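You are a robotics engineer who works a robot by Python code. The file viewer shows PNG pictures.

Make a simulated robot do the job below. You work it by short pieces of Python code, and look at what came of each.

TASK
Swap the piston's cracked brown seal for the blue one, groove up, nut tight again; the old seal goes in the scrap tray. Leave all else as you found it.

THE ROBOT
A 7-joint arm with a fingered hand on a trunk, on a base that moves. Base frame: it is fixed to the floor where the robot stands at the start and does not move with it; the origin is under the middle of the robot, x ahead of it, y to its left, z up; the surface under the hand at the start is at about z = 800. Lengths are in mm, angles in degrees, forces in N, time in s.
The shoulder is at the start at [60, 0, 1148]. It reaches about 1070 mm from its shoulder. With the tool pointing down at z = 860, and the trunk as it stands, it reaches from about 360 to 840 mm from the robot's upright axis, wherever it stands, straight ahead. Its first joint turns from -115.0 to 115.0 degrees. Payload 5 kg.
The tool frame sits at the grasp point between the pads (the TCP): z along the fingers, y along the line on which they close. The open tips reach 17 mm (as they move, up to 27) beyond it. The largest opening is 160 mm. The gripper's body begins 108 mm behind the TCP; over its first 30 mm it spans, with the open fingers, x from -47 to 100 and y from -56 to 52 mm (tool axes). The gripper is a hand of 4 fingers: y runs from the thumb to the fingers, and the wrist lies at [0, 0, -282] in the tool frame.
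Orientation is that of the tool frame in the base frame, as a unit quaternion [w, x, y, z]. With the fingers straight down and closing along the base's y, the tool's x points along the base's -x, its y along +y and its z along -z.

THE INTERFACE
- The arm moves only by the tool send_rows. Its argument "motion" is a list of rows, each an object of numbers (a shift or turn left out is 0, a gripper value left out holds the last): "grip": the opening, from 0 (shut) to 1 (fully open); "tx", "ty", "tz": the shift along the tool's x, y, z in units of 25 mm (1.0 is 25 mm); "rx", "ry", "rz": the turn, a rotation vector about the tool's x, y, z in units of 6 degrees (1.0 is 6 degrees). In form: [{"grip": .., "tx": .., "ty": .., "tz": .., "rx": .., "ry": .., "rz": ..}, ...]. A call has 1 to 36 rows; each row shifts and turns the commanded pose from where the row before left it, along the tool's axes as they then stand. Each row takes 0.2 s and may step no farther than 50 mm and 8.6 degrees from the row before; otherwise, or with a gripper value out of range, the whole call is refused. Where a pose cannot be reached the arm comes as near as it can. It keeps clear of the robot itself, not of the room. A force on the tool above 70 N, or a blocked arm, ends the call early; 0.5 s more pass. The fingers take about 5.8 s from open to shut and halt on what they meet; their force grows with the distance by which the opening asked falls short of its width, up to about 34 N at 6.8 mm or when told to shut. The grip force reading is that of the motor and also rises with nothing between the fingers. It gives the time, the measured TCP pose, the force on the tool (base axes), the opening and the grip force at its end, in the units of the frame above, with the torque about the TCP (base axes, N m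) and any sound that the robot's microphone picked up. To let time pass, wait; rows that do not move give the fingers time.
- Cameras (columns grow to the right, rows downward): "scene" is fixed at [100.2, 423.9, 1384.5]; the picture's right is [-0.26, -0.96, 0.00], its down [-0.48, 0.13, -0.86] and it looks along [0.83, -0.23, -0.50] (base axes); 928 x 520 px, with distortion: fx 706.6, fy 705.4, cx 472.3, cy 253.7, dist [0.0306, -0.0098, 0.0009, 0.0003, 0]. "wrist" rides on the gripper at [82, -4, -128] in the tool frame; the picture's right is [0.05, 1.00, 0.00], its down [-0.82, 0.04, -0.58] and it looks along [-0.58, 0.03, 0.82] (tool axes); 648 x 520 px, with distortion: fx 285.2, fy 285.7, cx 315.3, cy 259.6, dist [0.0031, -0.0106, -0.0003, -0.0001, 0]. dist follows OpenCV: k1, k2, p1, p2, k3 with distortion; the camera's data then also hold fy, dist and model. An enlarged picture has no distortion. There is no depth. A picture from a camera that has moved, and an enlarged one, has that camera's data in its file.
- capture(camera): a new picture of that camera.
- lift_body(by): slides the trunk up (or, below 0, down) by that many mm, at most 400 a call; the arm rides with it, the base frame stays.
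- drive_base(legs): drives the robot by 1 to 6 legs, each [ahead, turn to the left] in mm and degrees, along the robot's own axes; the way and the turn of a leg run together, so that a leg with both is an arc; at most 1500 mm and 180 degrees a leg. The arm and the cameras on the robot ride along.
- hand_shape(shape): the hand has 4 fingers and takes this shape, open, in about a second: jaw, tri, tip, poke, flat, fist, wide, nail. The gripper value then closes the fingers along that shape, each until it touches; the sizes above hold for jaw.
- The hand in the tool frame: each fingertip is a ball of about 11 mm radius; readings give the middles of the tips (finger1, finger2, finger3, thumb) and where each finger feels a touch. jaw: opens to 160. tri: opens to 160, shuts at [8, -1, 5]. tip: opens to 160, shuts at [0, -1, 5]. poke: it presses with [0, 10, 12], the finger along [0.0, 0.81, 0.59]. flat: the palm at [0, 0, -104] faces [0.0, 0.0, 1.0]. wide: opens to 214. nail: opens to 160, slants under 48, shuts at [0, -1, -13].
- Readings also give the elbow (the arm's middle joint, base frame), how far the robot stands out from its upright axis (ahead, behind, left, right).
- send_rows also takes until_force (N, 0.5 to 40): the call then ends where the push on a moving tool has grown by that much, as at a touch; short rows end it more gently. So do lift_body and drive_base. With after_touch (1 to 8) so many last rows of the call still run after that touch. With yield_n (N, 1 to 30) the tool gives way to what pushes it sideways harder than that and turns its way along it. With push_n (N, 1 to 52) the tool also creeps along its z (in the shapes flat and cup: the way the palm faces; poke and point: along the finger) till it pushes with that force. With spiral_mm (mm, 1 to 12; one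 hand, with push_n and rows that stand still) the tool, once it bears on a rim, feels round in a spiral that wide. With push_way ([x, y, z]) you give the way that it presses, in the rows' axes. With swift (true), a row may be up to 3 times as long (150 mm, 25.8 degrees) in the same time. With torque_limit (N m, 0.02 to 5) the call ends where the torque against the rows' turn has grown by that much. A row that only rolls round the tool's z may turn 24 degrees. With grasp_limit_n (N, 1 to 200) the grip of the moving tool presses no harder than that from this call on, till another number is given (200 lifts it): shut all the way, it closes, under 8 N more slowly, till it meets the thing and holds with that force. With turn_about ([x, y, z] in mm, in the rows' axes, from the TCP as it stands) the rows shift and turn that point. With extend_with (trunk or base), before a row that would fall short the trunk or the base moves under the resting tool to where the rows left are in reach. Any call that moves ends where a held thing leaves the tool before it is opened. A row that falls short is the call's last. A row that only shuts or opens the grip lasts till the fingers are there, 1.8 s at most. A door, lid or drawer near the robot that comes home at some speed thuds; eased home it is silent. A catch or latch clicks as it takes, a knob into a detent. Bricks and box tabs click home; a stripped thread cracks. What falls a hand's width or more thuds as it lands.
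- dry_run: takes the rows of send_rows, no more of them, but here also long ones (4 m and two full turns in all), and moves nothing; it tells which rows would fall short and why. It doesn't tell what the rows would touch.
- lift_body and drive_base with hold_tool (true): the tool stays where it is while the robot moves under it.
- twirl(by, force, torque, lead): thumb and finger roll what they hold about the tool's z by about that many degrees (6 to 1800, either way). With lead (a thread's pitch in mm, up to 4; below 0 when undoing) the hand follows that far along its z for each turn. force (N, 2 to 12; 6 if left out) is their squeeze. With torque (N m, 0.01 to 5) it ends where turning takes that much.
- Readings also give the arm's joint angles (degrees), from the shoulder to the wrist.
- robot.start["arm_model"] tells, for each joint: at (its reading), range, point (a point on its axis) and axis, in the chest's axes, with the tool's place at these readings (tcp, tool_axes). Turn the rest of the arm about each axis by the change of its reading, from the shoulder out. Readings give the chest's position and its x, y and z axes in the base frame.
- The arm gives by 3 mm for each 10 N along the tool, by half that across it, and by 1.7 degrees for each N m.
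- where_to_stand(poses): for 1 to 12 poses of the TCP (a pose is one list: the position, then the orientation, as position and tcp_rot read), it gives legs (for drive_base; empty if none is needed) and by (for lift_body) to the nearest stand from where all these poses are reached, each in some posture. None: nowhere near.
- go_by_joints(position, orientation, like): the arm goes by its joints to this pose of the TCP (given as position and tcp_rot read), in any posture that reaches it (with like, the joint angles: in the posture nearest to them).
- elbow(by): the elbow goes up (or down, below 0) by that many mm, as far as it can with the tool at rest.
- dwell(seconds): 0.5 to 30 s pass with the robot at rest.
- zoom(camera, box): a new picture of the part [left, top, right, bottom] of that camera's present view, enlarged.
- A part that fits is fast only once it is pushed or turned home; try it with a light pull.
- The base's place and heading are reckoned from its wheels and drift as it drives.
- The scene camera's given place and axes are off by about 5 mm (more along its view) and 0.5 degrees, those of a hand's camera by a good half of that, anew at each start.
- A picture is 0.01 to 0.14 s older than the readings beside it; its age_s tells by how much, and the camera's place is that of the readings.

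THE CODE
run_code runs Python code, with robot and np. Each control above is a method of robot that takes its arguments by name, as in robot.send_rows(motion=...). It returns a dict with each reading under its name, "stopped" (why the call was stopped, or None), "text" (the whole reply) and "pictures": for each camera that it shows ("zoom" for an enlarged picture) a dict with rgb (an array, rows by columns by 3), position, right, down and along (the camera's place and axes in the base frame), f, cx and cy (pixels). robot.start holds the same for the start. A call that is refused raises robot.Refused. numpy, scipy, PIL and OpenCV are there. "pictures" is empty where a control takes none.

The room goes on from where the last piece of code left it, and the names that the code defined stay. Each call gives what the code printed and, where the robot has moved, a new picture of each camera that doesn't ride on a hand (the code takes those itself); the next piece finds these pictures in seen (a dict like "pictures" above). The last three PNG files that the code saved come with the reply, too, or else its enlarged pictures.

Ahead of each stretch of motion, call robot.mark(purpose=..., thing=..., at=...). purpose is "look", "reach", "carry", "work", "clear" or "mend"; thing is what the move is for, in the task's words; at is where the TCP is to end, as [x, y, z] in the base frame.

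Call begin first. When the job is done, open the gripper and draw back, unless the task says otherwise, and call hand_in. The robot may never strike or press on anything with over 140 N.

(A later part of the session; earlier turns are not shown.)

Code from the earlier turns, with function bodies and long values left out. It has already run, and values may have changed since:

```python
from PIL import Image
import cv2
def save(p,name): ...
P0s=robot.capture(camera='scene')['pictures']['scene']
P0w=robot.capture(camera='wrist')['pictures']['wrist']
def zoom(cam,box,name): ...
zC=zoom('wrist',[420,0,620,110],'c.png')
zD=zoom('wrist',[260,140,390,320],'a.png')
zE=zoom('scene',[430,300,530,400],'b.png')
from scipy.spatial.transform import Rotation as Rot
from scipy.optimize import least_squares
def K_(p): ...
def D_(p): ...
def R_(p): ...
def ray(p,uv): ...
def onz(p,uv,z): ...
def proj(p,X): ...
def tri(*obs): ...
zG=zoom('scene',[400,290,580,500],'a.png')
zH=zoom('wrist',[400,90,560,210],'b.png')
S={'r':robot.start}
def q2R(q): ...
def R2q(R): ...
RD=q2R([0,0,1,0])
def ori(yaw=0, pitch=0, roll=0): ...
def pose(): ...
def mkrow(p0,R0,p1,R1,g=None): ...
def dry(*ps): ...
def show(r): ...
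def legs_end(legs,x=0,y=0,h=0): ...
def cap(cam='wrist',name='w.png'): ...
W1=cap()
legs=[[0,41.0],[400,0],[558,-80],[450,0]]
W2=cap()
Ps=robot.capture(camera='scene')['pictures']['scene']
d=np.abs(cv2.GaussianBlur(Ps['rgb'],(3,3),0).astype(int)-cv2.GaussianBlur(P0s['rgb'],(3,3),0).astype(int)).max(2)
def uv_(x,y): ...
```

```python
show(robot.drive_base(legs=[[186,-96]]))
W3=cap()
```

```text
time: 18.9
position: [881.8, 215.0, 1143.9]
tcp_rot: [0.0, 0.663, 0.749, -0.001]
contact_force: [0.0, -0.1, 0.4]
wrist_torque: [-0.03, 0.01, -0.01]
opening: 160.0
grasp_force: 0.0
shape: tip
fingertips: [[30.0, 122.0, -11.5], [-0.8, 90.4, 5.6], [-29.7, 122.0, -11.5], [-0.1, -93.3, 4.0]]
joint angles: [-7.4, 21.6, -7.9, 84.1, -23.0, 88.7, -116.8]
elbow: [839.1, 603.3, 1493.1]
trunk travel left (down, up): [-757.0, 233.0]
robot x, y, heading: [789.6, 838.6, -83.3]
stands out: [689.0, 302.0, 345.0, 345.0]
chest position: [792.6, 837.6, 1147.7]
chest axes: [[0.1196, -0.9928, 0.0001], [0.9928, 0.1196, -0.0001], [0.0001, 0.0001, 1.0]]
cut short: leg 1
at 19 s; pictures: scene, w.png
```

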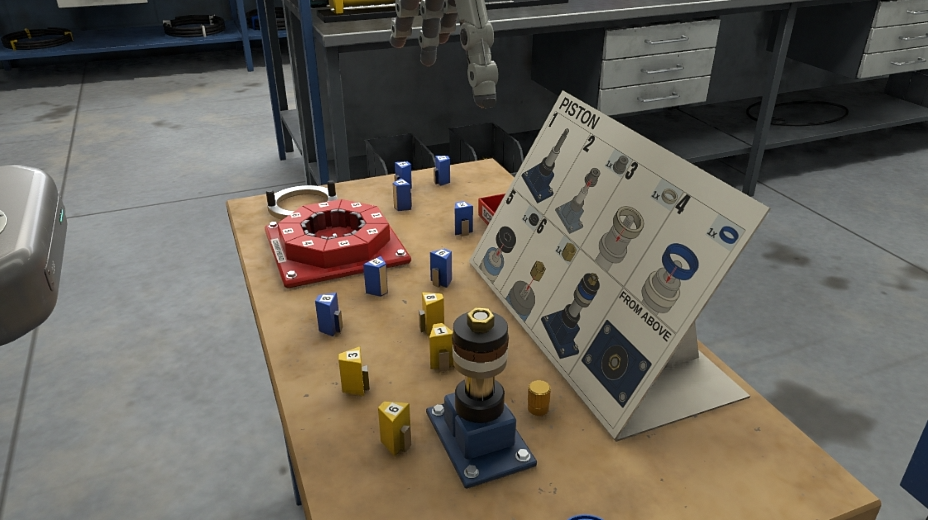

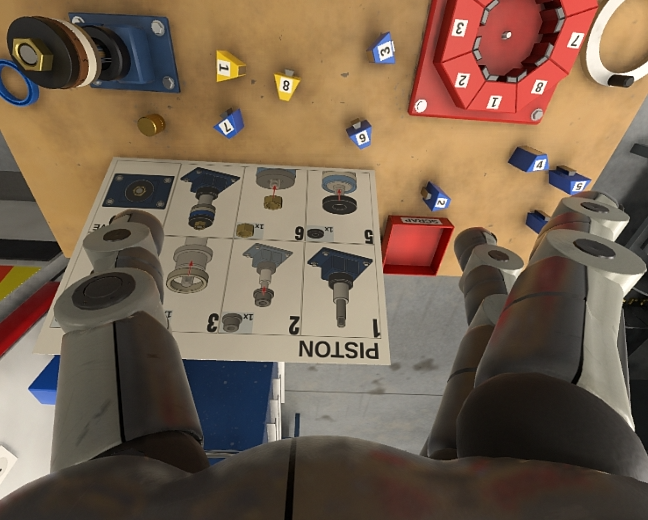

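```python
def zoom(cam,box,name):
    p=robot.zoom(camera=cam,box=[float(b) for b in box])['pictures']['zoom']; p['tcp']=pose(); save(p,name); return p
z3a=zoom('wrist',[0,0,190,140],'a.png')
z3b=zoom('wrist',[360,170,490,290],'b.png')
z3c=zoom('wrist',[0,8,108,95],'c.png')
```

```text
at 19 s; pictures: a.png, b.png, c.png
```

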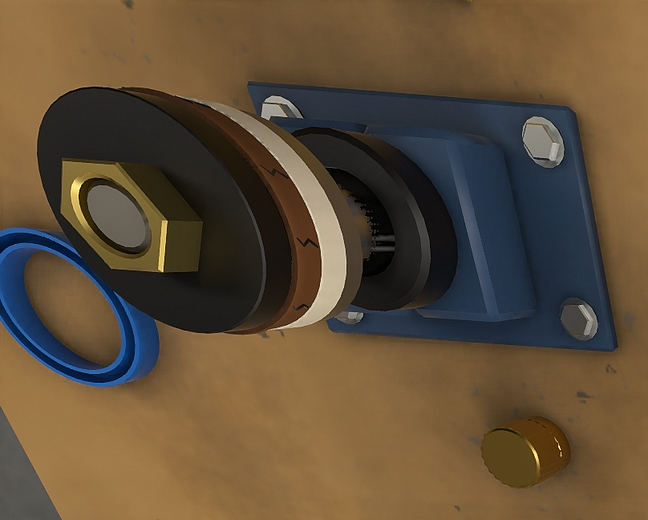

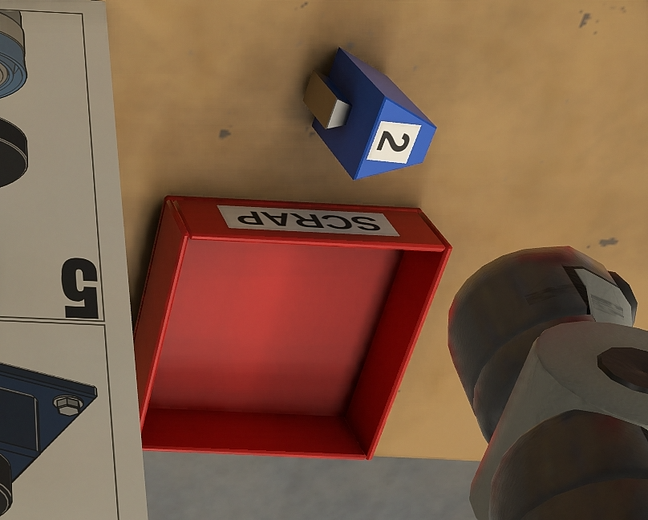

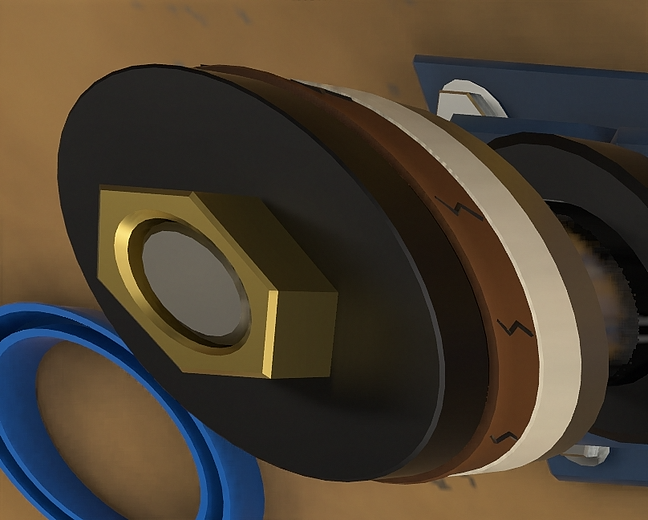

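```python
print('bolts',[onz(z3a,uv,813) for uv in[(275,113),(540,141),(575,320)]])
for z in (960,965,970,975): print('stud',onz(z3c,(189,283),z))
H=np.array([onz(z3c,u,970) for u in [(100,185),(194,191),(276,290),(271,379),(184,372),(97,277)]]);c=H.mean(0);print(c,np.linalg.norm(H-c,axis=1),np.degrees(np.arctan2(*(H-c)[:,1::-1].T)))
print('tray foot',[onz(z3b,uv,800) for uv in[(165,196),(420,208),(343,414)]])
print('tray rim',[onz(z3b,uv,835) for uv in[(186,236),(452,248),(372,459)]])
print('card',onz(W3,(375,170),800),onz(W3,(113,157),800),onz(W3,(390,365),1063),onz(W3,(35,353),1063))
print('die2',onz(z3b,(395,140),855))
print('blue',onz(z3a,(60,308),812))
N=[648,275,968]
for yaw in (-53,-113,-83):
    dry(([648,275,1060],ori(yaw)),(N,ori(yaw)),(N,ori(yaw+60)),(N,ori(yaw-60)),([530,300,817],ori(yaw)),([480,208,817],ori(yaw)))
for pt in (0,10,20,30):
    print(pt);dry(([1135,80,1000],ori(-75,pt)),([1140,55,825],ori(-75,pt)))
```

```text
bolts [array([566.13, 284.39, 813.  ]), array([666.55, 293.3 , 813.  ]), array([672.66, 233.19, 813.  ])]
stud [611.89 257.18 960.  ]
stud [615.99 257.82 965.  ]
stud [620.1  258.45 970.  ]
stud [624.2  259.08 975.  ]
[619.86 258.26 970.  ] [13.84 14.07 13.64 13.99 13.85 13.93] [ 126.54   65.75    6.71  -54.03 -113.17 -173.88]
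tray foot [array([1039.95,   87.65,  800.  ]), array([1148.28,  100.8 ,  800.  ]), array([1159.59,   -7.6 ,  800.  ])]
tray rim [array([1041.  ,   87.71,  835.  ]), array([1147.87,  100.8 ,  835.  ]), array([1160.95,   -6.69,  835.  ])]
card [991.68 163.23 800.  ] [568.02 111.11 800.  ] [1009.59   11.96 1063.  ] [ 590.18  -39.04 1063.  ]
die2 [1094.75  147.78  855.  ]
blue [453.83 199.48 812.  ]
would fall short: row 3 (row 3: joint 7 at its end (1 is at the shoulder); short by 1.0 mm and 12.0 degrees; another posture of the arm reaches the last pose; with extend_with the robot looks for a place from which the rows are in reach)
fingertips at the last pose, as now bent (base frame): [[559.0, 308.0, 829.0], [552.0, 264.0, 811.0], [595.0, 260.0, 829.0], [405.0, 155.0, 813.0]]
every row is in reach
fingertips at the last pose, as now bent (base frame): [[604.0, 190.0, 829.0], [563.0, 175.0, 811.0], [580.0, 135.0, 829.0], [394.0, 247.0, 813.0]]
every row is in reach
fingertips at the last pose, as now bent (base frame): [[597.0, 255.0, 829.0], [569.0, 221.0, 811.0], [605.0, 195.0, 829.0], [388.0, 199.0, 813.0]]
0
would fall short: row 2 (row 2: the arm is stretched; short by 100.0 mm and 0.0 degrees; no clear posture reaches the last pose from here; it does with the base 100.0 mm ahead and 0.0 to the left; it does with the tool turned by [-14.0, -4.0, 0.0] degrees about the base axes; with extend_with the robot looks for a place from which the rows are in reach)
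fingertips at the last pose, as now bent (base frame): [[1250.0, 117.0, 838.0], [1227.0, 79.0, 820.0], [1265.0, 59.0, 838.0], [1050.0, 32.0, 821.0]]
10
every row is in reach
fingertips at the last pose, as now bent (base frame): [[1249.0, 118.0, 832.0], [1227.0, 78.0, 820.0], [1265.0, 61.0, 843.0], [1050.0, 32.0, 821.0]]
20
every row is in reach
fingertips at the last pose, as now bent (base frame): [[1249.0, 119.0, 827.0], [1227.0, 77.0, 820.0], [1264.0, 64.0, 847.0], [1050.0, 31.0, 822.0]]
30
every row is in reach
fingertips at the last pose, as now bent (base frame): [[1249.0, 119.0, 821.0], [1227.0, 77.0, 821.0], [1263.0, 68.0, 851.0], [1050.0, 30.0, 822.0]]
at 19 s; pictures: scene
```

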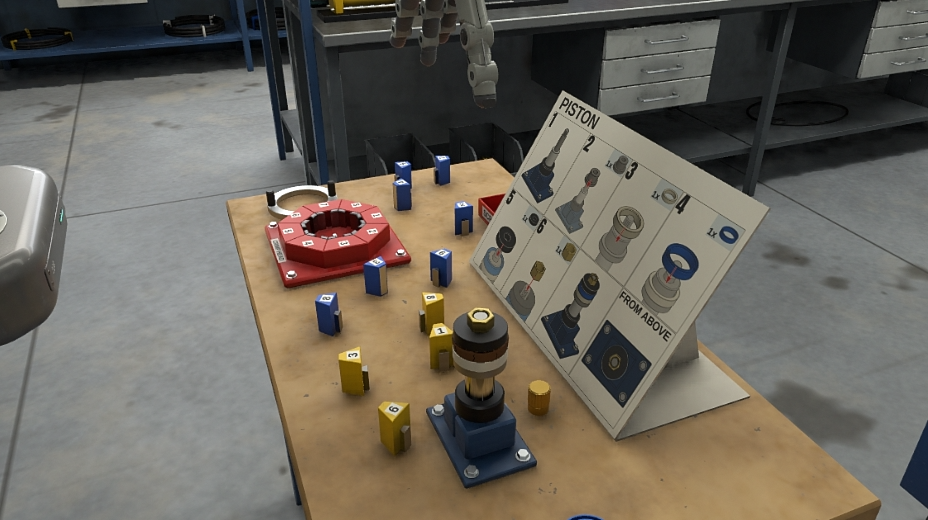

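```python
def rounded(pts,rad):
    pts=[np.array(p,float) for p in pts];out=[pts[0]]
    for i in range(1,len(pts)-1):
        a,b,c=pts[i-1],pts[i],pts[i+1];la,lc=np.linalg.norm(a-b),np.linalg.norm(c-b)
        r=rad[i-1] if hasattr(rad,'__len__') else rad
        ra=min(r,la*(1 if i==1 else .5));rc=min(r,lc*(1 if i==len(pts)-2 else .5))
        A=b+(a-b)/la*ra;C=b+(c-b)/lc*rc
        for t in np.linspace(0,1,20): out.append((1-t)**2*A+2*t*(1-t)*b+t*t*C)
    out.append(pts[-1]);return np.array(out)
def plan(wps,R1=None,g=None,n=None,v=150,rad=40,rspan=(0,1),gfrom=0.0,start=None):
    p0,R0=start if start is not None else pose()
    if R1 is None: R1=R0
    P=rounded([p0]+list(wps),rad);s=np.r_[0,np.cumsum(np.linalg.norm(np.diff(P,axis=0),axis=1))];L=s[-1]
    rv=(R0.inv()*R1).as_rotvec();ang=np.degrees(np.linalg.norm(rv))
    if n is None: n=int(min(36,max(2,np.ceil(L/(v*.2)*1.3),np.ceil(ang/(rspan[1]-rspan[0])/5.5))))
    k=max(1,n//4);w=np.minimum(1,np.minimum(np.arange(1,n+1),np.arange(n,0,-1))/(k+1));f=np.cumsum(w)/w.sum()
    rows=[];p,R=p0,R0
    for fi in f:
        q=np.array([np.interp(fi*L,s,P[:,j]) for j in range(3)])
        fr=np.clip((fi-rspan[0])/(rspan[1]-rspan[0]),0,1);Rq=R0*Rot.from_rotvec(rv*fr)
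        rows.append(mkrow(p,R,q,Rq,g if (g is not None and fi>=gfrom) else None));p,R=q,Rq
    return rows
def brief(r):
    S['r']=r
    skip=('elbow','trunk','robot x','stands','chest','shape')
    print('\n'.join(l for l in r['text'].split('\n') if not l.startswith(skip)))
    p,R=pose();print('yaw/tilt',(R*RD.inv()).as_euler('ZYX',degrees=True),'chest z',r['chest position']);print('--');return r
def go(wps,R1=None,g=None,opt={},**k): return brief(robot.send_rows(motion=plan(wps,R1,g,**k),**opt))
YAW=-113.5
robot.mark(purpose='reach',thing='nut',at=[619.5,258.5,975])
go([[640,256,1090],[619.5,258.5,1030]],ori(YAW),g=50,n=20,rad=70)
W4=cap()
```

```text
time: 23.2
position: [618.4, 261.7, 1031.1]
tcp_rot: [0.0, 0.835, 0.55, 0.002]
contact_force: [0.8, 0.2, 0.9]
wrist_torque: [-0.01, -0.06, 0.0]
opening: 50.7
grasp_force: 0.0
fingertips: [[29.9, 123.6, -14.8], [0.0, 35.2, 6.0], [-29.7, 124.5, -16.2], [0.1, -37.8, 3.6]]
joint angles: [12.4, 24.9, -17.5, 97.7, -10.5, 69.4, -111.7]
joints allow a turn about the tool's z of: [360.0, -70.0]
yaw/tilt [-113.26    0.19    0.13] chest z [792.4, 837.5, 1147.7]
--
at 23 s; pictures: scene, w.png
```

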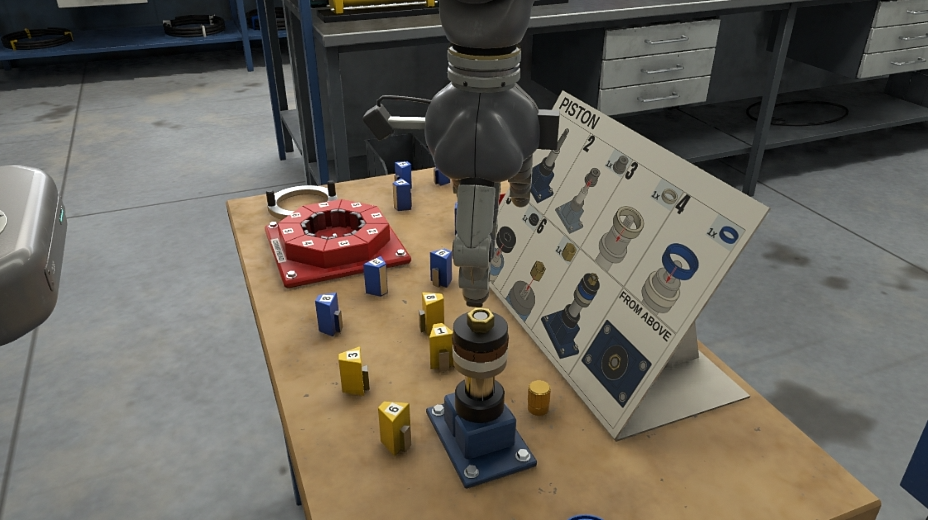

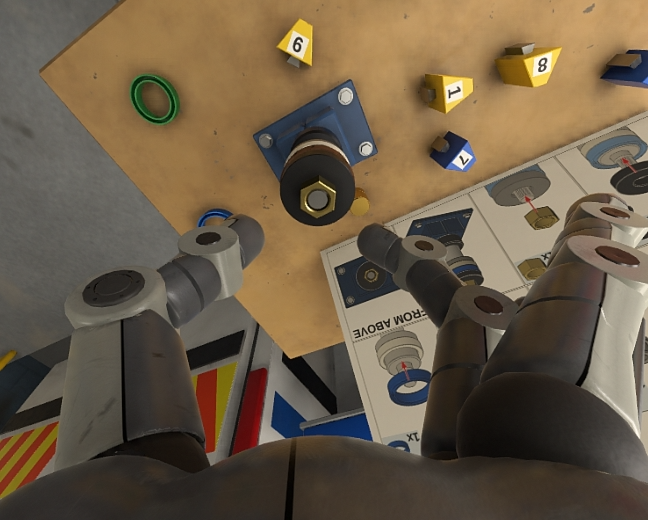

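```python
z4a=zoom('wrist',[255,125,385,230],'a.png')
z4b=zoom('wrist',[215,170,415,300],'b.png')
z4c=zoom('wrist',[235,70,395,200],'c.png')
z4b['tips']=np.array(S['r']['fingertips'])
def circ(c,r,n=90): t=np.linspace(0,2*np.pi,n);return np.array(c,float)+r*np.c_[np.cos(t),np.sin(t),0*t]
def overlay(p,curves,name,col=(0,255,0)):
    im=p['rgb'].copy()
    for C in curves:
        for u in proj(p,C): cv2.circle(im,(int(round(u[0])),int(round(u[1]))),0,col,-1)
    Image.fromarray(im).save(name)
def ball(p,c,r=11):
    d=c-p['position'];d/=np.linalg.norm(d);a=np.cross(d,[1,0,0]);a/=np.linalg.norm(a);b=np.cross(d,a);t=np.linspace(0,2*np.pi,90)
    return c+r*(np.outer(np.cos(t),a)+np.outer(np.sin(t),b))
p,R=pose()
overlay(z4b,[ball(z4b,p+R.apply(z4b['tips'][i])) for i in(1,3)],'b.png')
```

```text
at 23 s; pictures: a.png, c.png, b.png
```

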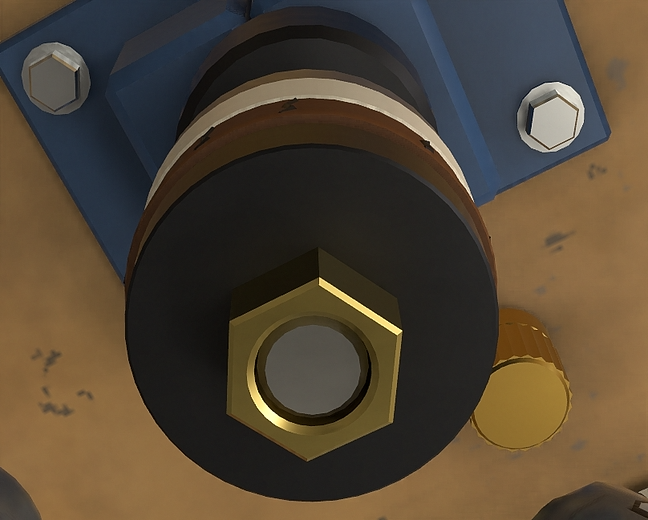

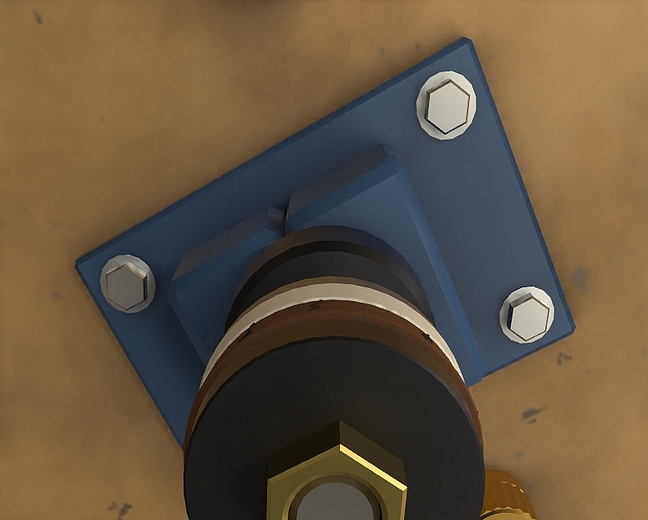

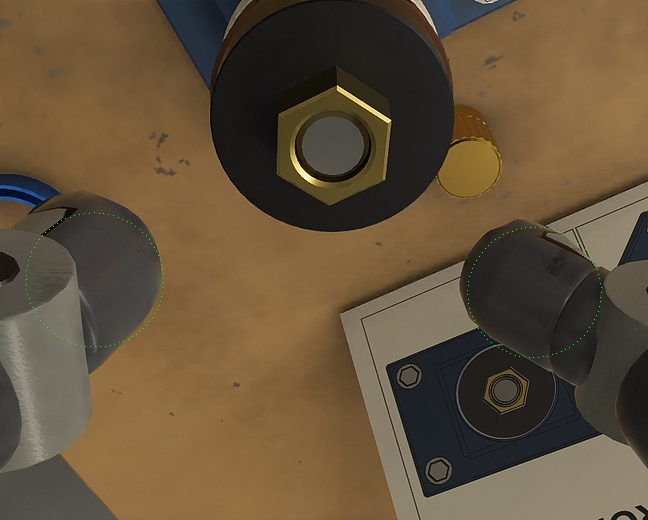

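```python
z4d=zoom('wrist',[215,205,285,265],'a.png')
z4e=zoom('wrist',[345,210,415,270],'b.png')
for z,i,n in((z4d,3,'a.png'),(z4e,1,'b.png')):
    c=p+R.apply(z4b['tips'][i]);print(proj(z,c),z['f'])
    im=np.clip((z['rgb']/255.)**0.6*255,0,255).astype(np.uint8);Image.fromarray(im).save(n)
print('stud',tri((z3c,(189,283)),(z4a,(313,370))))
print('bolts',tri((z3a,(540,141)),(z4c,(448,107))),tri((z3a,(575,320)),(z4c,(531,318))))
```

```text
[[276.63 313.39]] 2478.2
[[319.73 303.36]] 2474.6
stud (array([619.61, 259.63, 968.13]), [1.57, 1.57])
bolts (array([666.15, 294.89, 811.1 ]), [1.65, 1.65]) (array([673.14, 234.95, 812.36]), [1.93, 1.93])
at 23 s; pictures: a.png, b.png
```

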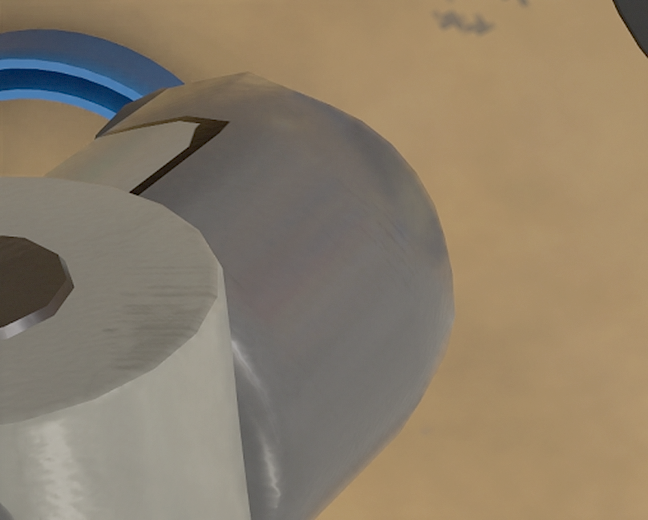

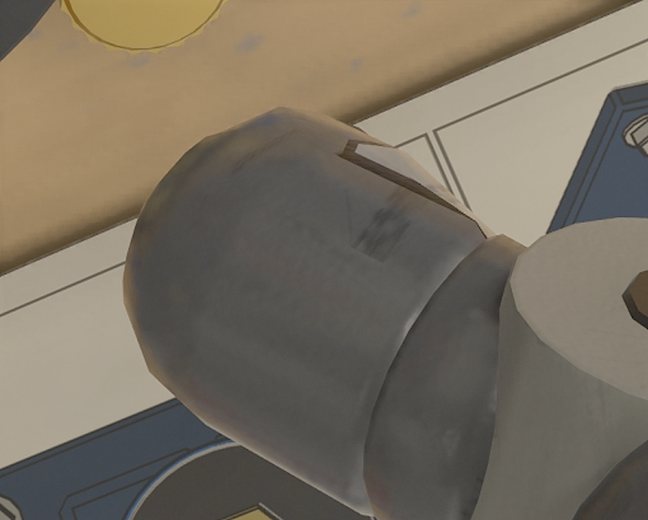

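```python
P0w['tcp']=zC['tcp']=zD['tcp']=zH['tcp']=(np.array([628.4,15.1,1144.9]),RD)
CAL=np.zeros(6)
def cor(p,cal=None,base=None):
    cal=CAL if cal is None else cal
    Rc=R_(p).T;q=dict(p);pos=p['position']+Rc@cal[:3];Rn=Rc@Rot.from_rotvec(np.radians(cal[3:6])).as_matrix()
    if base is not None:
        Rb=Rot.from_euler('z',base[2],degrees=True).as_matrix();c=np.array([620,260,0.]);pos=Rb@(pos-c)+c+[base[0],base[1],0];Rn=Rb@Rn
    q['position']=pos;q['right'],q['down'],q['along']=Rn.T;return q
p4,R4=pose()
SIL=[(z4d,p4+R4.apply(z4b['tips'][3]),0,[(247,72),(352,113),(398,150),(433,198),(450,250),(454,315),(440,367),(412,414)]),
     (z4e,p4+R4.apply(z4b['tips'][1]),1,[(281,107),(205,138),(166,172),(137,217),(123,290),(149,369),(190,410)])]
OBS={'stud':[(z3c,(189,283),'w'),(z4a,(313,370),'w'),(zE,(466,82),'s')],
 'bFL':[(z3a,(539,141),'w'),(z4c,(448,107),'w'),(zG,(335,290),'s')],
 'bFR':[(z3a,(575,320),'w'),(z4c,(532,318),'w'),(zH,(172,404),'0')],
 'bNL':[(z4c,(124,287),'w'),(zH,(386,128),'0'),(zG,(417,443),'s')],
 'bNR':[(zH,(220,141),'0'),(zG,(545,402),'s')],
 'cap':[(z3a,(510,459),'w'),(z4a,(520,404),'w'),(zH,(66,355),'0'),(zG,(586,240),'s')]}
def fitcal():
    names=list(OBS);X0=np.array([tri(*[(o[0],o[1]) for o in OBS[n]])[0] for n in names])
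    def res(x):
        cal,b0,sc,bs,rr=x[:6],x[6:9],x[9:15],x[6:9],x[15:17];X=x[17:].reshape(-1,3);e=list(cal/[2,2,2.5,.25,.25,.25])+list(sc/[4,4,7,.45,.45,.45])+list((rr-[12.6,11])/.6)
        for z,c,i,uvs in SIL:
            q=cor(z,cal)
            for uv in uvs:
                o,d=ray(q,uv);e.append((np.linalg.norm(np.cross(c-o,d))-rr[i])/.3)
        for n,Xi in zip(names,X):
            for z,uv,k in OBS[n]:
                q=cor(z,cal) if k=='w' else cor(z,cal,b0) if k=='0' else cor(z,sc,bs)
                o,d=ray(q,uv);e+=list(np.cross(Xi-o,d)/.35)
        return np.array(e)
    s=least_squares(res,np.r_[np.zeros(6),-35,0,0,np.zeros(6),12.6,11,X0.ravel()],diff_step=None,x_scale=1,jac='3-point')
    sd=np.sqrt(np.diag(np.linalg.inv(s.jac.T@s.jac)));x=s.x
    print('cost',s.cost,'cal',x[:6],sd[:6],'\nbase',x[6:9],'scene',x[9:15],'r',x[15:17])
    for i,n in enumerate(names): print(n,x[17+3*i:20+3*i],sd[17+3*i:20+3*i])
    return x
x=fitcal();CAL=x[:6];SC=(x[9:15],x[6:9])
```

```text
cost 10.69089836465386 cal [1.55 1.67 1.77 0.1  0.15 0.39] [0.5  0.48 1.13 0.16 0.16 0.05] 
base [-36.96  -3.25  -1.39] scene [ 0.53  2.6  -4.27 -0.34  0.05 -0.39] r [13.04 10.46]
stud [621.62 257.85 965.8 ] [0.51 0.87 1.64]
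bFL [669.44 293.25 808.91] [0.58 0.99 2.13]
bFR [675.99 232.85 808.71] [0.67 1.14 1.96]
bNL [568.69 282.5  808.91] [0.67 1.01 2.05]
bNR [574.73 222.07 809.57] [0.79 1.24 2.08]
cap [648.85 175.56 829.04] [0.72 1.31 1.95]
at 23 s; pictures: none, as the robot has not moved
```

```python
AX=np.array([621.8,257.8])
sE=cor(zE,*SC)
def ray_axis(p,uv,ax):
    o,d=ray(p,uv);h=d[:2]/np.linalg.norm(d[:2]);w=ax-o[:2];t=(w@h)/np.linalg.norm(d[:2]);return round(float(h[0]*w[1]-h[1]*w[0]),2),round(float(o[2]+t*d[2]),1)
def ray_cyl(p,uv,ax,r):
    o,d=ray(p,uv);w=o[:2]-ax;a=d[:2]@d[:2];b=w@d[:2];c=w@w-r*r;t=(-b-np.sqrt(b*b-a*c))/a;return (o+t*d)
for n,l,r in (('washer',(325,140),(608,135)),('seal',(319,195),(613,192)),('white',(324,270),(607,270)),('flange',(327,320),(601,320))): print(n,ray_axis(sE,l,AX),ray_axis(sE,r,AX))
for n,uv,r in (('washer top',(466,220),26),('washer bot',(466,271),26.5),('seal bot',(466,323),26.7),('white bot',(466,373),26.8),('flange bot',(466,408),26.3),('nut top',(460,114),12),('nut bot',(460,167),12)): print(n,ray_cyl(sE,uv,AX,r))
q=cor(z4a);H=np.array([onz(q,u,966) for u in [(319,277),(402,331),(395,421),(308,461),(227,414),(229,322)]]);c=H.mean(0);print(c,np.linalg.norm(H-c,axis=1),np.degrees(np.arctan2(*(H-c)[:,1::-1].T)))
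def fitcirc(p,uvs,z):
    P=np.array([onz(p,u,z)[:2] for u in uvs]);s=least_squares(lambda x:np.linalg.norm(P-x[:2],axis=1)-x[2],np.r_[P.mean(0),25]);return s.x,round(float(np.abs(s.fun).max()),2)
for z in (951,953,955):
    print(z,fitcirc(q,[(320,144),(125,325),(310,501),(497,325),(200,189),(440,193),(180,448),(440,452)],z),fitcirc(cor(z3c),[(160,65),(58,170),(360,481),(444,380),(150,350),(370,195)],z))
```

```text
washer (-27.71, 952.1) (28.17, 954.5)
seal (-29.0, 938.6) (29.6, 940.6)
white (-28.15, 919.6) (29.03, 920.9)
flange (-27.63, 906.7) (28.22, 908.0)
washer top [596.89 265.24 951.91]
washer bot [596.37 265.24 939.94]
seal bot [596.13 265.16 927.28]
white bot [596.   265.04 914.81]
flange bot [596.44 264.78 905.47]
nut top [610.72 262.41 966.68]
nut bot [610.66 262.27 953.99]
[621.44 257.43 966.  ] [14.12 13.99 14.24 14.07 14.14 14.17] [  66.63    6.06  -52.7  -113.47 -173.68  126.78]
951 (array([621.38, 256.84,  28.28]), 0.58) (array([621.68, 258.19,  27.58]), 1.61)
953 (array([621.62, 257.6 ,  28.  ]), 0.57) (array([623.23, 258.41,  27.41]), 1.6)
955 (array([621.87, 258.36,  27.73]), 0.57) (array([624.78, 258.64,  27.23]), 1.59)
at 23 s; pictures: none, as the robot has not moved
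```

```python
AX=np.array([621.6,257.6])
go([[*AX,984]],ori(YAW),g=31,n=6)
W5=cap();z5a=zoom('wrist',[250,170,380,275],'a.png');z5a['tips']=np.array(S['r']['fingertips']);z5s=zoom('scene',[404,270,558,385],'b.png')
```

```text
time: 24.9
position: [621.9, 256.9, 982.4]
tcp_rot: [-0.002, 0.838, 0.546, -0.004]
contact_force: [0.8, 0.5, -0.4]
wrist_torque: [0.01, 0.03, -0.01]
opening: 29.6
grasp_force: 0.0
fingertips: [[30.0, 124.8, -15.0], [0.0, 25.2, 6.3], [-29.3, 124.5, -14.9], [0.0, -27.1, 4.3]]
joint angles: [11.0, 28.7, -18.5, 100.1, -6.1, 61.9, -109.7]
joints allow a turn about the tool's z of: [360.0, -90.0]
yaw/tilt [-113.83   -0.26   -0.44] chest z [792.4, 837.5, 1147.7]
--
at 25 s; pictures: scene, w.png, a.png, b.png
```

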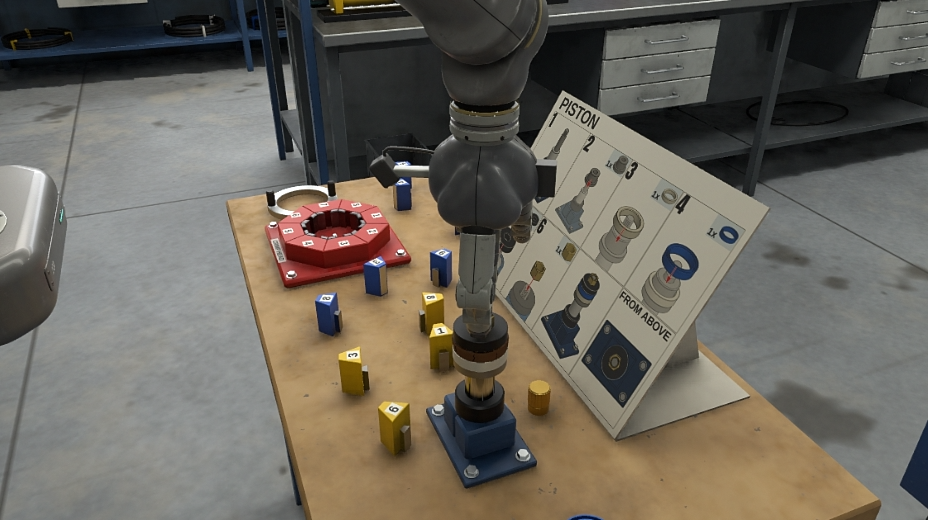

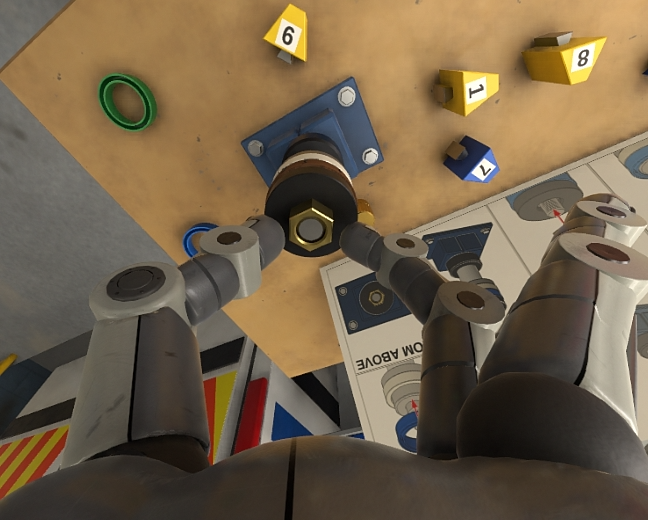

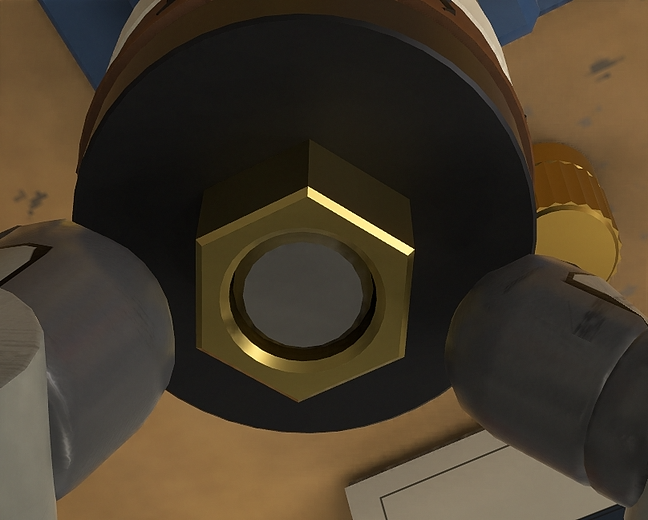

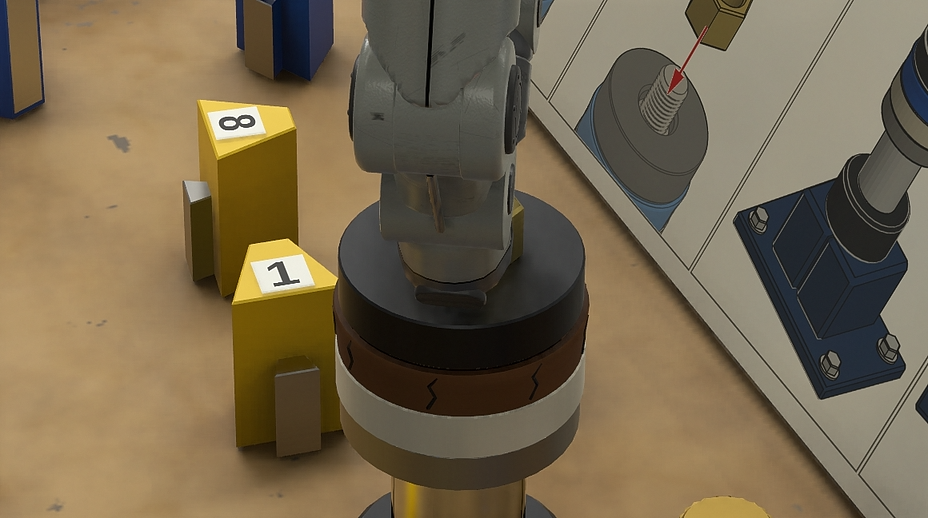

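```python
p5,R5=pose()
SIL+=[(z5a,p5+R5.apply(z5a['tips'][3]),0,[(62,219),(118,242),(146,265),(164,293),(174,330),(173,368),(160,397)]),
      (z5a,p5+R5.apply(z5a['tips'][1]),1,[(533,254),(489,273),(466,294),(452,318),(444,355),(456,398)])]
OBS['stud'].append((z5a,(303,294),'w'))
for i,(a,b,c) in enumerate(zip([(319,277),(402,331),(395,421),(308,461),(227,414),(229,322)],[(308,186),(414,251),(405,357),(300,402),(196,347),(197,239)],[(194,191),(276,290),(271,379),(184,372),(97,277),(100,185)])):
    OBS['h%d'%i]=[(z4a,a,'w'),(z5a,b,'w'),(z3c,c,'w')]
x=fitcal();CAL=x[:6];SC=(x[9:15],x[6:9])
print(onz(cor(z5a),(303,294),966))
```

```text
cost 46.37254193775487 cal [ 1.82  0.82  0.25 -0.2   0.01  0.37] [0.34 0.44 0.92 0.15 0.11 0.04] 
base [-38.67  -2.64  -1.51] scene [-0.72  0.38 -5.58 -0.36  0.13 -0.55] r [12.81 10.16]
stud [621.51 258.01 967.12] [0.41 0.73 1.36]
bFL [668.87 292.89 809.8 ] [0.46 0.89 1.81]
bFR [675.35 232.41 809.82] [0.51 1.02 1.64]
bNL [568.1  282.34 809.7 ] [0.6  0.9  1.76]
bNR [574.01 221.77 810.64] [0.71 1.1  1.76]
cap [648.07 175.15 830.3 ] [0.57 1.15 1.6 ]
h0 [627.22 270.71 967.57] [0.42 0.69 1.48]
h1 [635.54 259.5  968.37] [0.38 0.71 1.41]
h2 [630.12 246.65 968.35] [0.4  0.76 1.38]
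h3 [616.11 245.11 968.14] [0.45 0.78 1.42]
h4 [607.58 256.41 967.86] [0.51 0.76 1.5 ]
h5 [613.2  269.12 967.57] [0.49 0.71 1.54]
[621.37 256.92 966.  ]
at 25 s; pictures: none, as the robot has not moved
```

```python
AX=np.array([621.5,257.8])
go([[*AX,975],[*AX,969]],ori(YAW),n=10,rad=2,opt=dict(until_force=2.5))
z6a=zoom('wrist',[250,180,380,285],'a.png');z6s=zoom('scene',[404,270,558,385],'b.png')
```

```text
time: 26.9
position: [620.4, 256.6, 975.3]
tcp_rot: [0.002, 0.838, 0.545, 0.0]
contact_force: [-0.1, 0.6, 0.9]
wrist_torque: [0.02, -0.03, 0.01]
opening: 30.3
grasp_force: 0.1
fingertips: [[30.0, 124.8, -15.0], [-0.2, 25.9, 5.6], [-29.3, 124.5, -14.9], [-0.3, -28.7, 3.8]]
touch: [-, [2.4, 24.3, 18.7], -, -]
joint angles: [11.7, 29.2, -18.0, 100.4, -5.1, 60.9, -110.2]
joints allow a turn about the tool's z of: [360.0, -90.0]
stopped in row 8: the force on the tool changed by as much as was asked; the commanded pose now lies on the row's line, as far along as the tool got
yaw/tilt [-113.92   -0.12    0.19] chest z [792.5, 837.5, 1147.7]
--
at 27 s; pictures: scene, a.png, b.png
```

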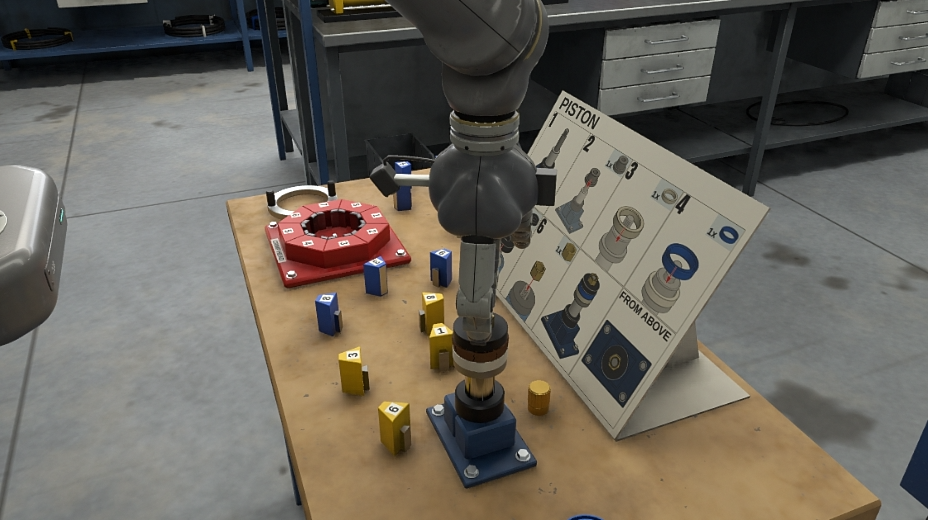

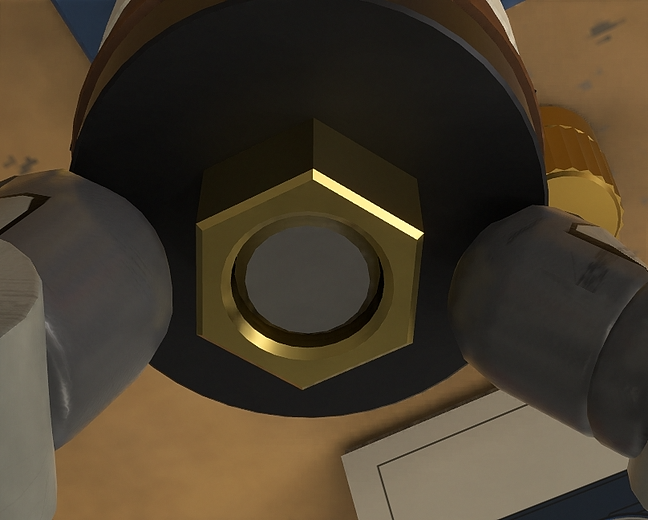

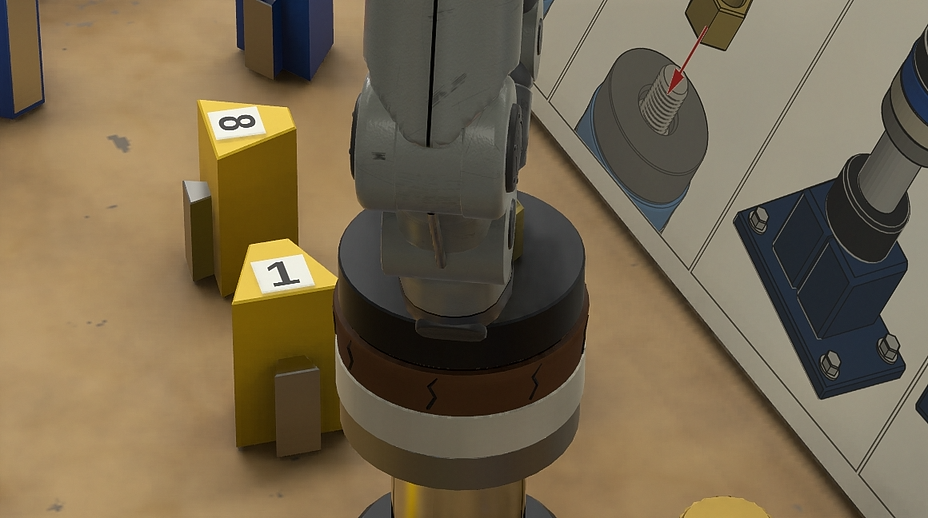

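```python
for z in (967,968,969): print(onz(cor(z6a),(307,279),z))
robot.mark(purpose='work',thing='nut',at=[621.5,257.8,975.5])
p,R=pose()
rows=[mkrow(p,R,[*AX,975.3],R)]+[dict(grip=0.0)]+[dict(grip=0.0)]
brief(robot.send_rows(motion=rows))
z7a=zoom('wrist',[250,180,380,285],'a.png')
```

```text
[620.78 258.84 967.  ]
[621.01 259.39 968.  ]
[621.23 259.95 969.  ]
time: 28.6
position: [622.4, 258.5, 974.5]
tcp_rot: [-0.003, 0.838, 0.546, -0.002]
contact_force: [-0.6, -0.2, 0.1]
mean force: [-1.1, 0.62, 0.13]
wrist_torque: [0.16, 0.36, 0.02]
opening: 20.8
grasp_force: 34.1
fingertips: [[29.9, 108.2, -2.5], [-0.5, 18.1, 4.8], [-29.5, 107.6, -2.3], [0.1, -24.2, 4.1]]
touch: [-, [0.0, 10.4, 4.9], -, [0.9, -26.3, 18.8]]
joint angles: [11.0, 29.2, -18.3, 100.6, -5.8, 60.7, -109.4]
joints allow a turn about the tool's z of: [360.0, -100.0]
yaw/tilt [-113.83   -0.     -0.41] chest z [792.4, 837.4, 1147.7]
--
at 29 s; pictures: scene, a.png
```

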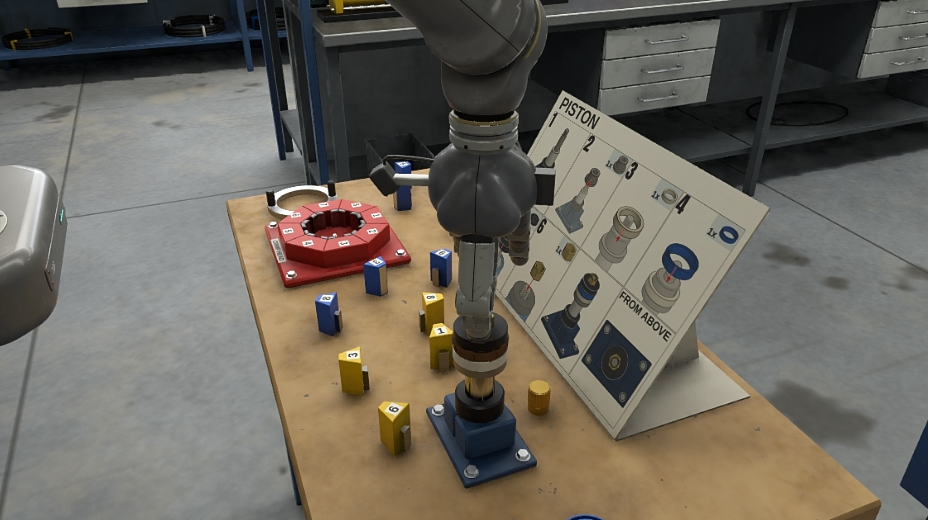

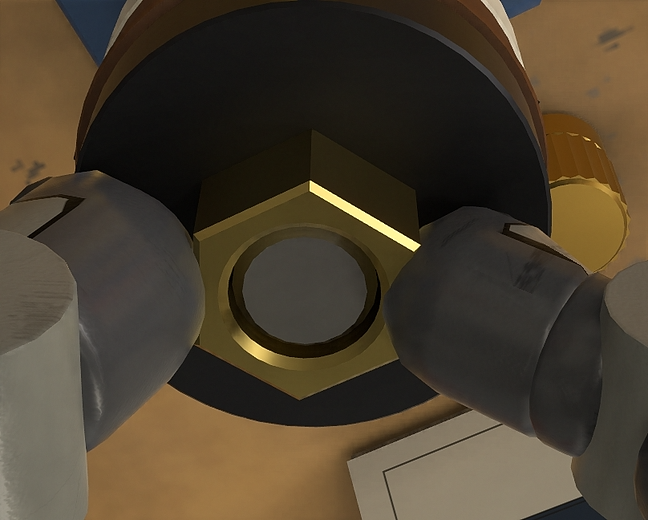

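```python
brief(robot.send_rows(motion=[dict(tz=-1.2/25),dict(rz=-3/6),dict(rz=-3/6),dict(rz=-2/6)]))
z8a=zoom('wrist',[250,180,380,285],'a.png');z8s=zoom('scene',[404,270,558,385],'b.png')
```

```text
time: 29.7
position: [622.4, 258.7, 974.7]
tcp_rot: [-0.005, 0.799, 0.601, 0.0]
contact_force: [-0.2, 0.1, -4.2]
wrist_torque: [0.14, 0.26, -0.2]
opening: 20.7
grasp_force: 34.0
fingertips: [[29.9, 104.1, 1.0], [-0.5, 18.1, 4.8], [-30.0, 104.4, 1.6], [0.1, -24.2, 4.1]]
touch: [-, [-0.4, 10.6, 4.5], -, [-4.1, -25.3, 17.4]]
joint angles: [12.6, 29.0, -16.4, 100.3, -7.1, 61.1, -116.3]
joints allow a turn about the tool's z of: [360.0, -90.0]
yaw/tilt [-106.1     0.34   -0.46] chest z [792.4, 837.1, 1147.6]
--
at 30 s; pictures: scene, a.png, b.png
```

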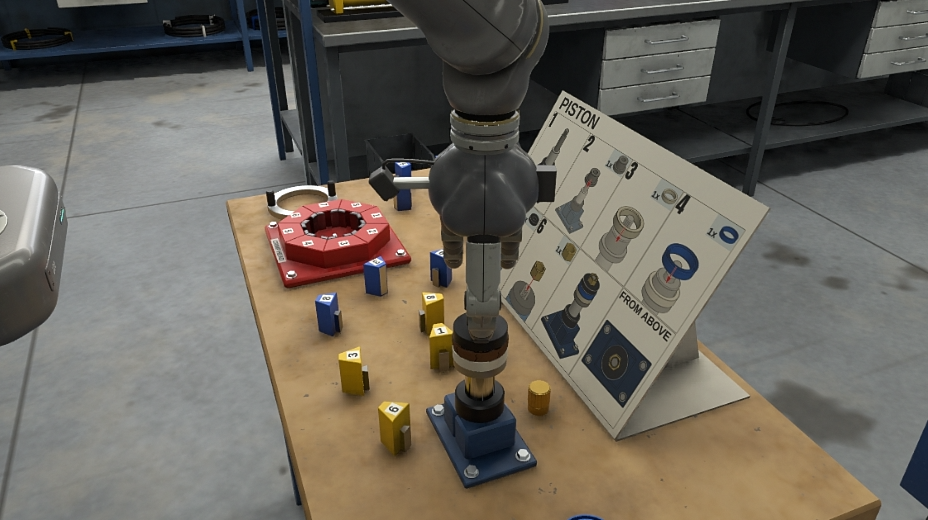

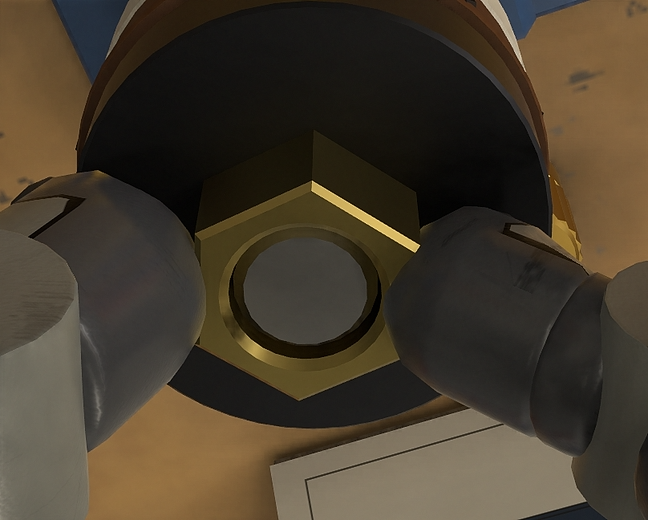

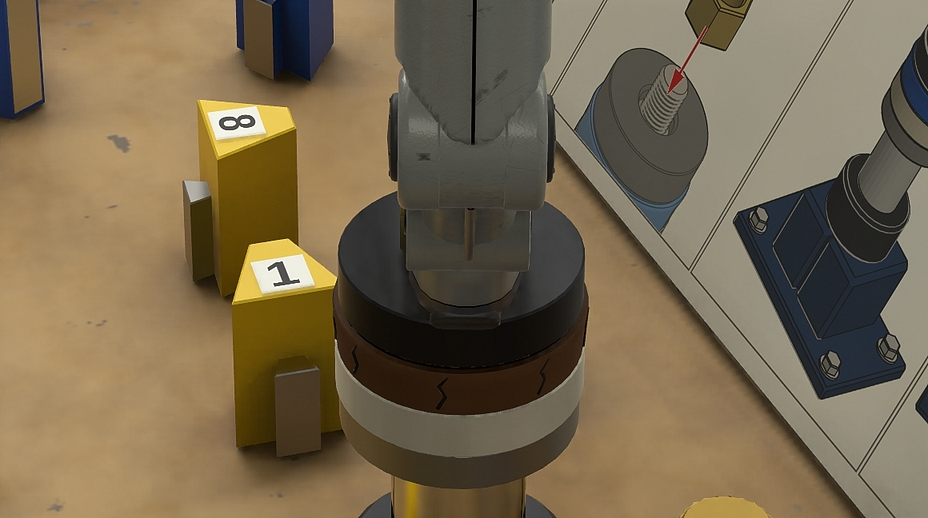

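```python
brief(robot.twirl(by=-360,force=10,lead=-1.0))
z9a=zoom('wrist',[250,180,380,285],'a.png');z9s=zoom('scene',[404,270,558,385],'b.png')
```

```text
time: 57.2
position: [621.4, 259.0, 975.6]
tcp_rot: [-0.007, 0.8, 0.6, 0.0]
contact_force: [-0.8, 0.3, -0.4]
mean force: [-0.09, 0.18, 0.14]
wrist_torque: [0.01, -0.02, 0.01]
opening: 28.4
grasp_force: 0.1
fingertips: [[29.8, 119.2, -10.3], [-0.3, 24.8, 5.6], [-29.5, 119.9, -10.0], [-0.2, -27.3, 3.6]]
joint angles: [25.6, 28.1, 0.1, 100.2, -17.2, 60.9, -108.4]
fingers rolled: -360.0
strokes: 3
yaw/tilt [-106.26    0.48   -0.64] chest z [792.5, 837.4, 1147.5]
--
at 57 s; pictures: scene, a.png, b.png
```

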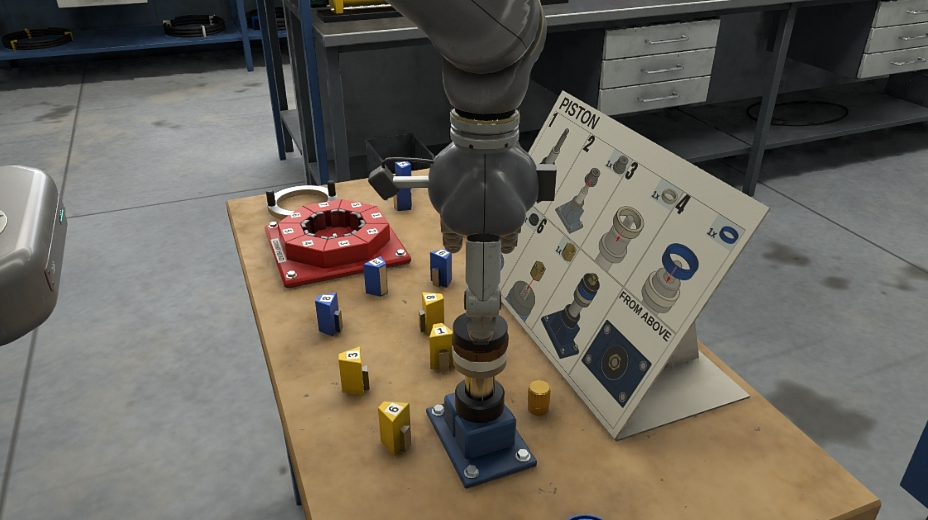

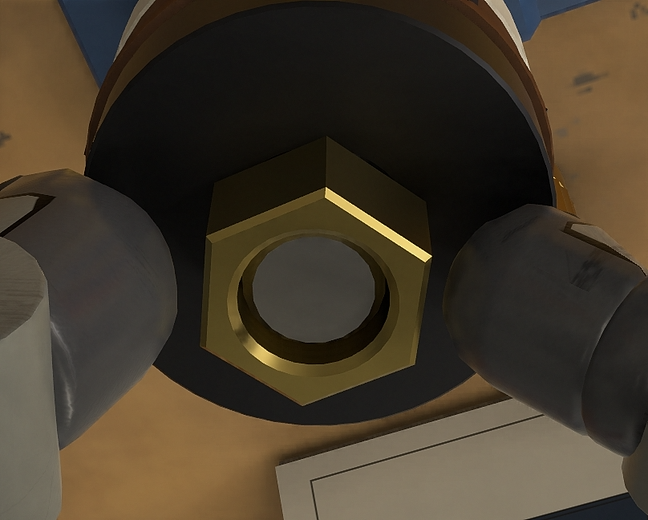

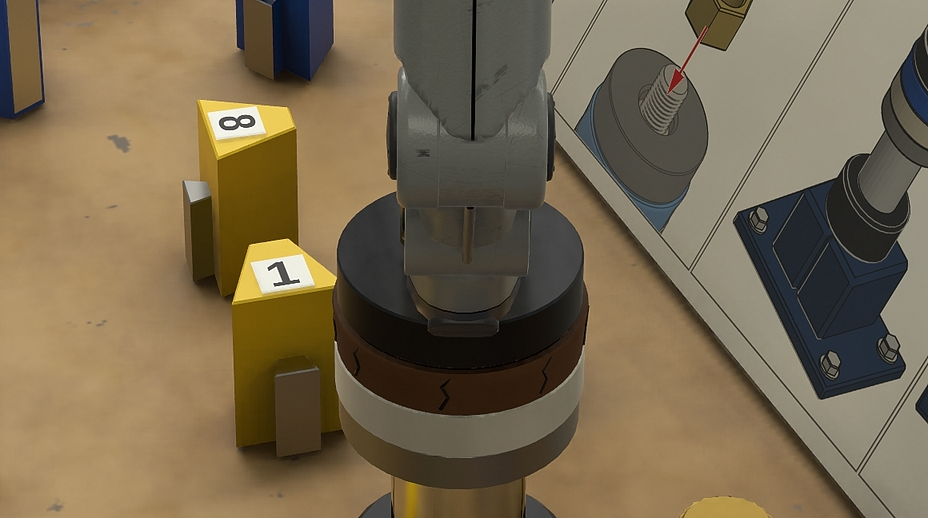

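```python
brief(robot.twirl(by=-1800,force=8,lead=-1.5))
z10a=zoom('wrist',[250,180,380,285],'a.png');z10s=zoom('scene',[404,270,558,385],'b.png')
```

```text
time: 121.8
position: [622.5, 259.3, 979.5]
tcp_rot: [-0.01, 0.302, 0.953, 0.005]
contact_force: [-0.1, 0.6, 0.3]
mean force: [0.03, 0.11, -0.15]
wrist_torque: [-0.01, -0.01, 0.01]
opening: 27.3
grasp_force: 0.0
fingertips: [[30.8, 118.2, -8.0], [0.5, 24.1, 6.9], [-30.5, 121.7, -12.2], [-0.2, -27.3, 3.6]]
joint angles: [41.8, 29.4, 21.3, 100.0, -31.3, 63.0, -169.4]
fingers rolled: -970.0
strokes: 6
yaw/tilt [-35.16   1.27   0.2 ] chest z [792.4, 837.4, 1147.5]
--
at 122 s; pictures: scene, a.png, b.png
```

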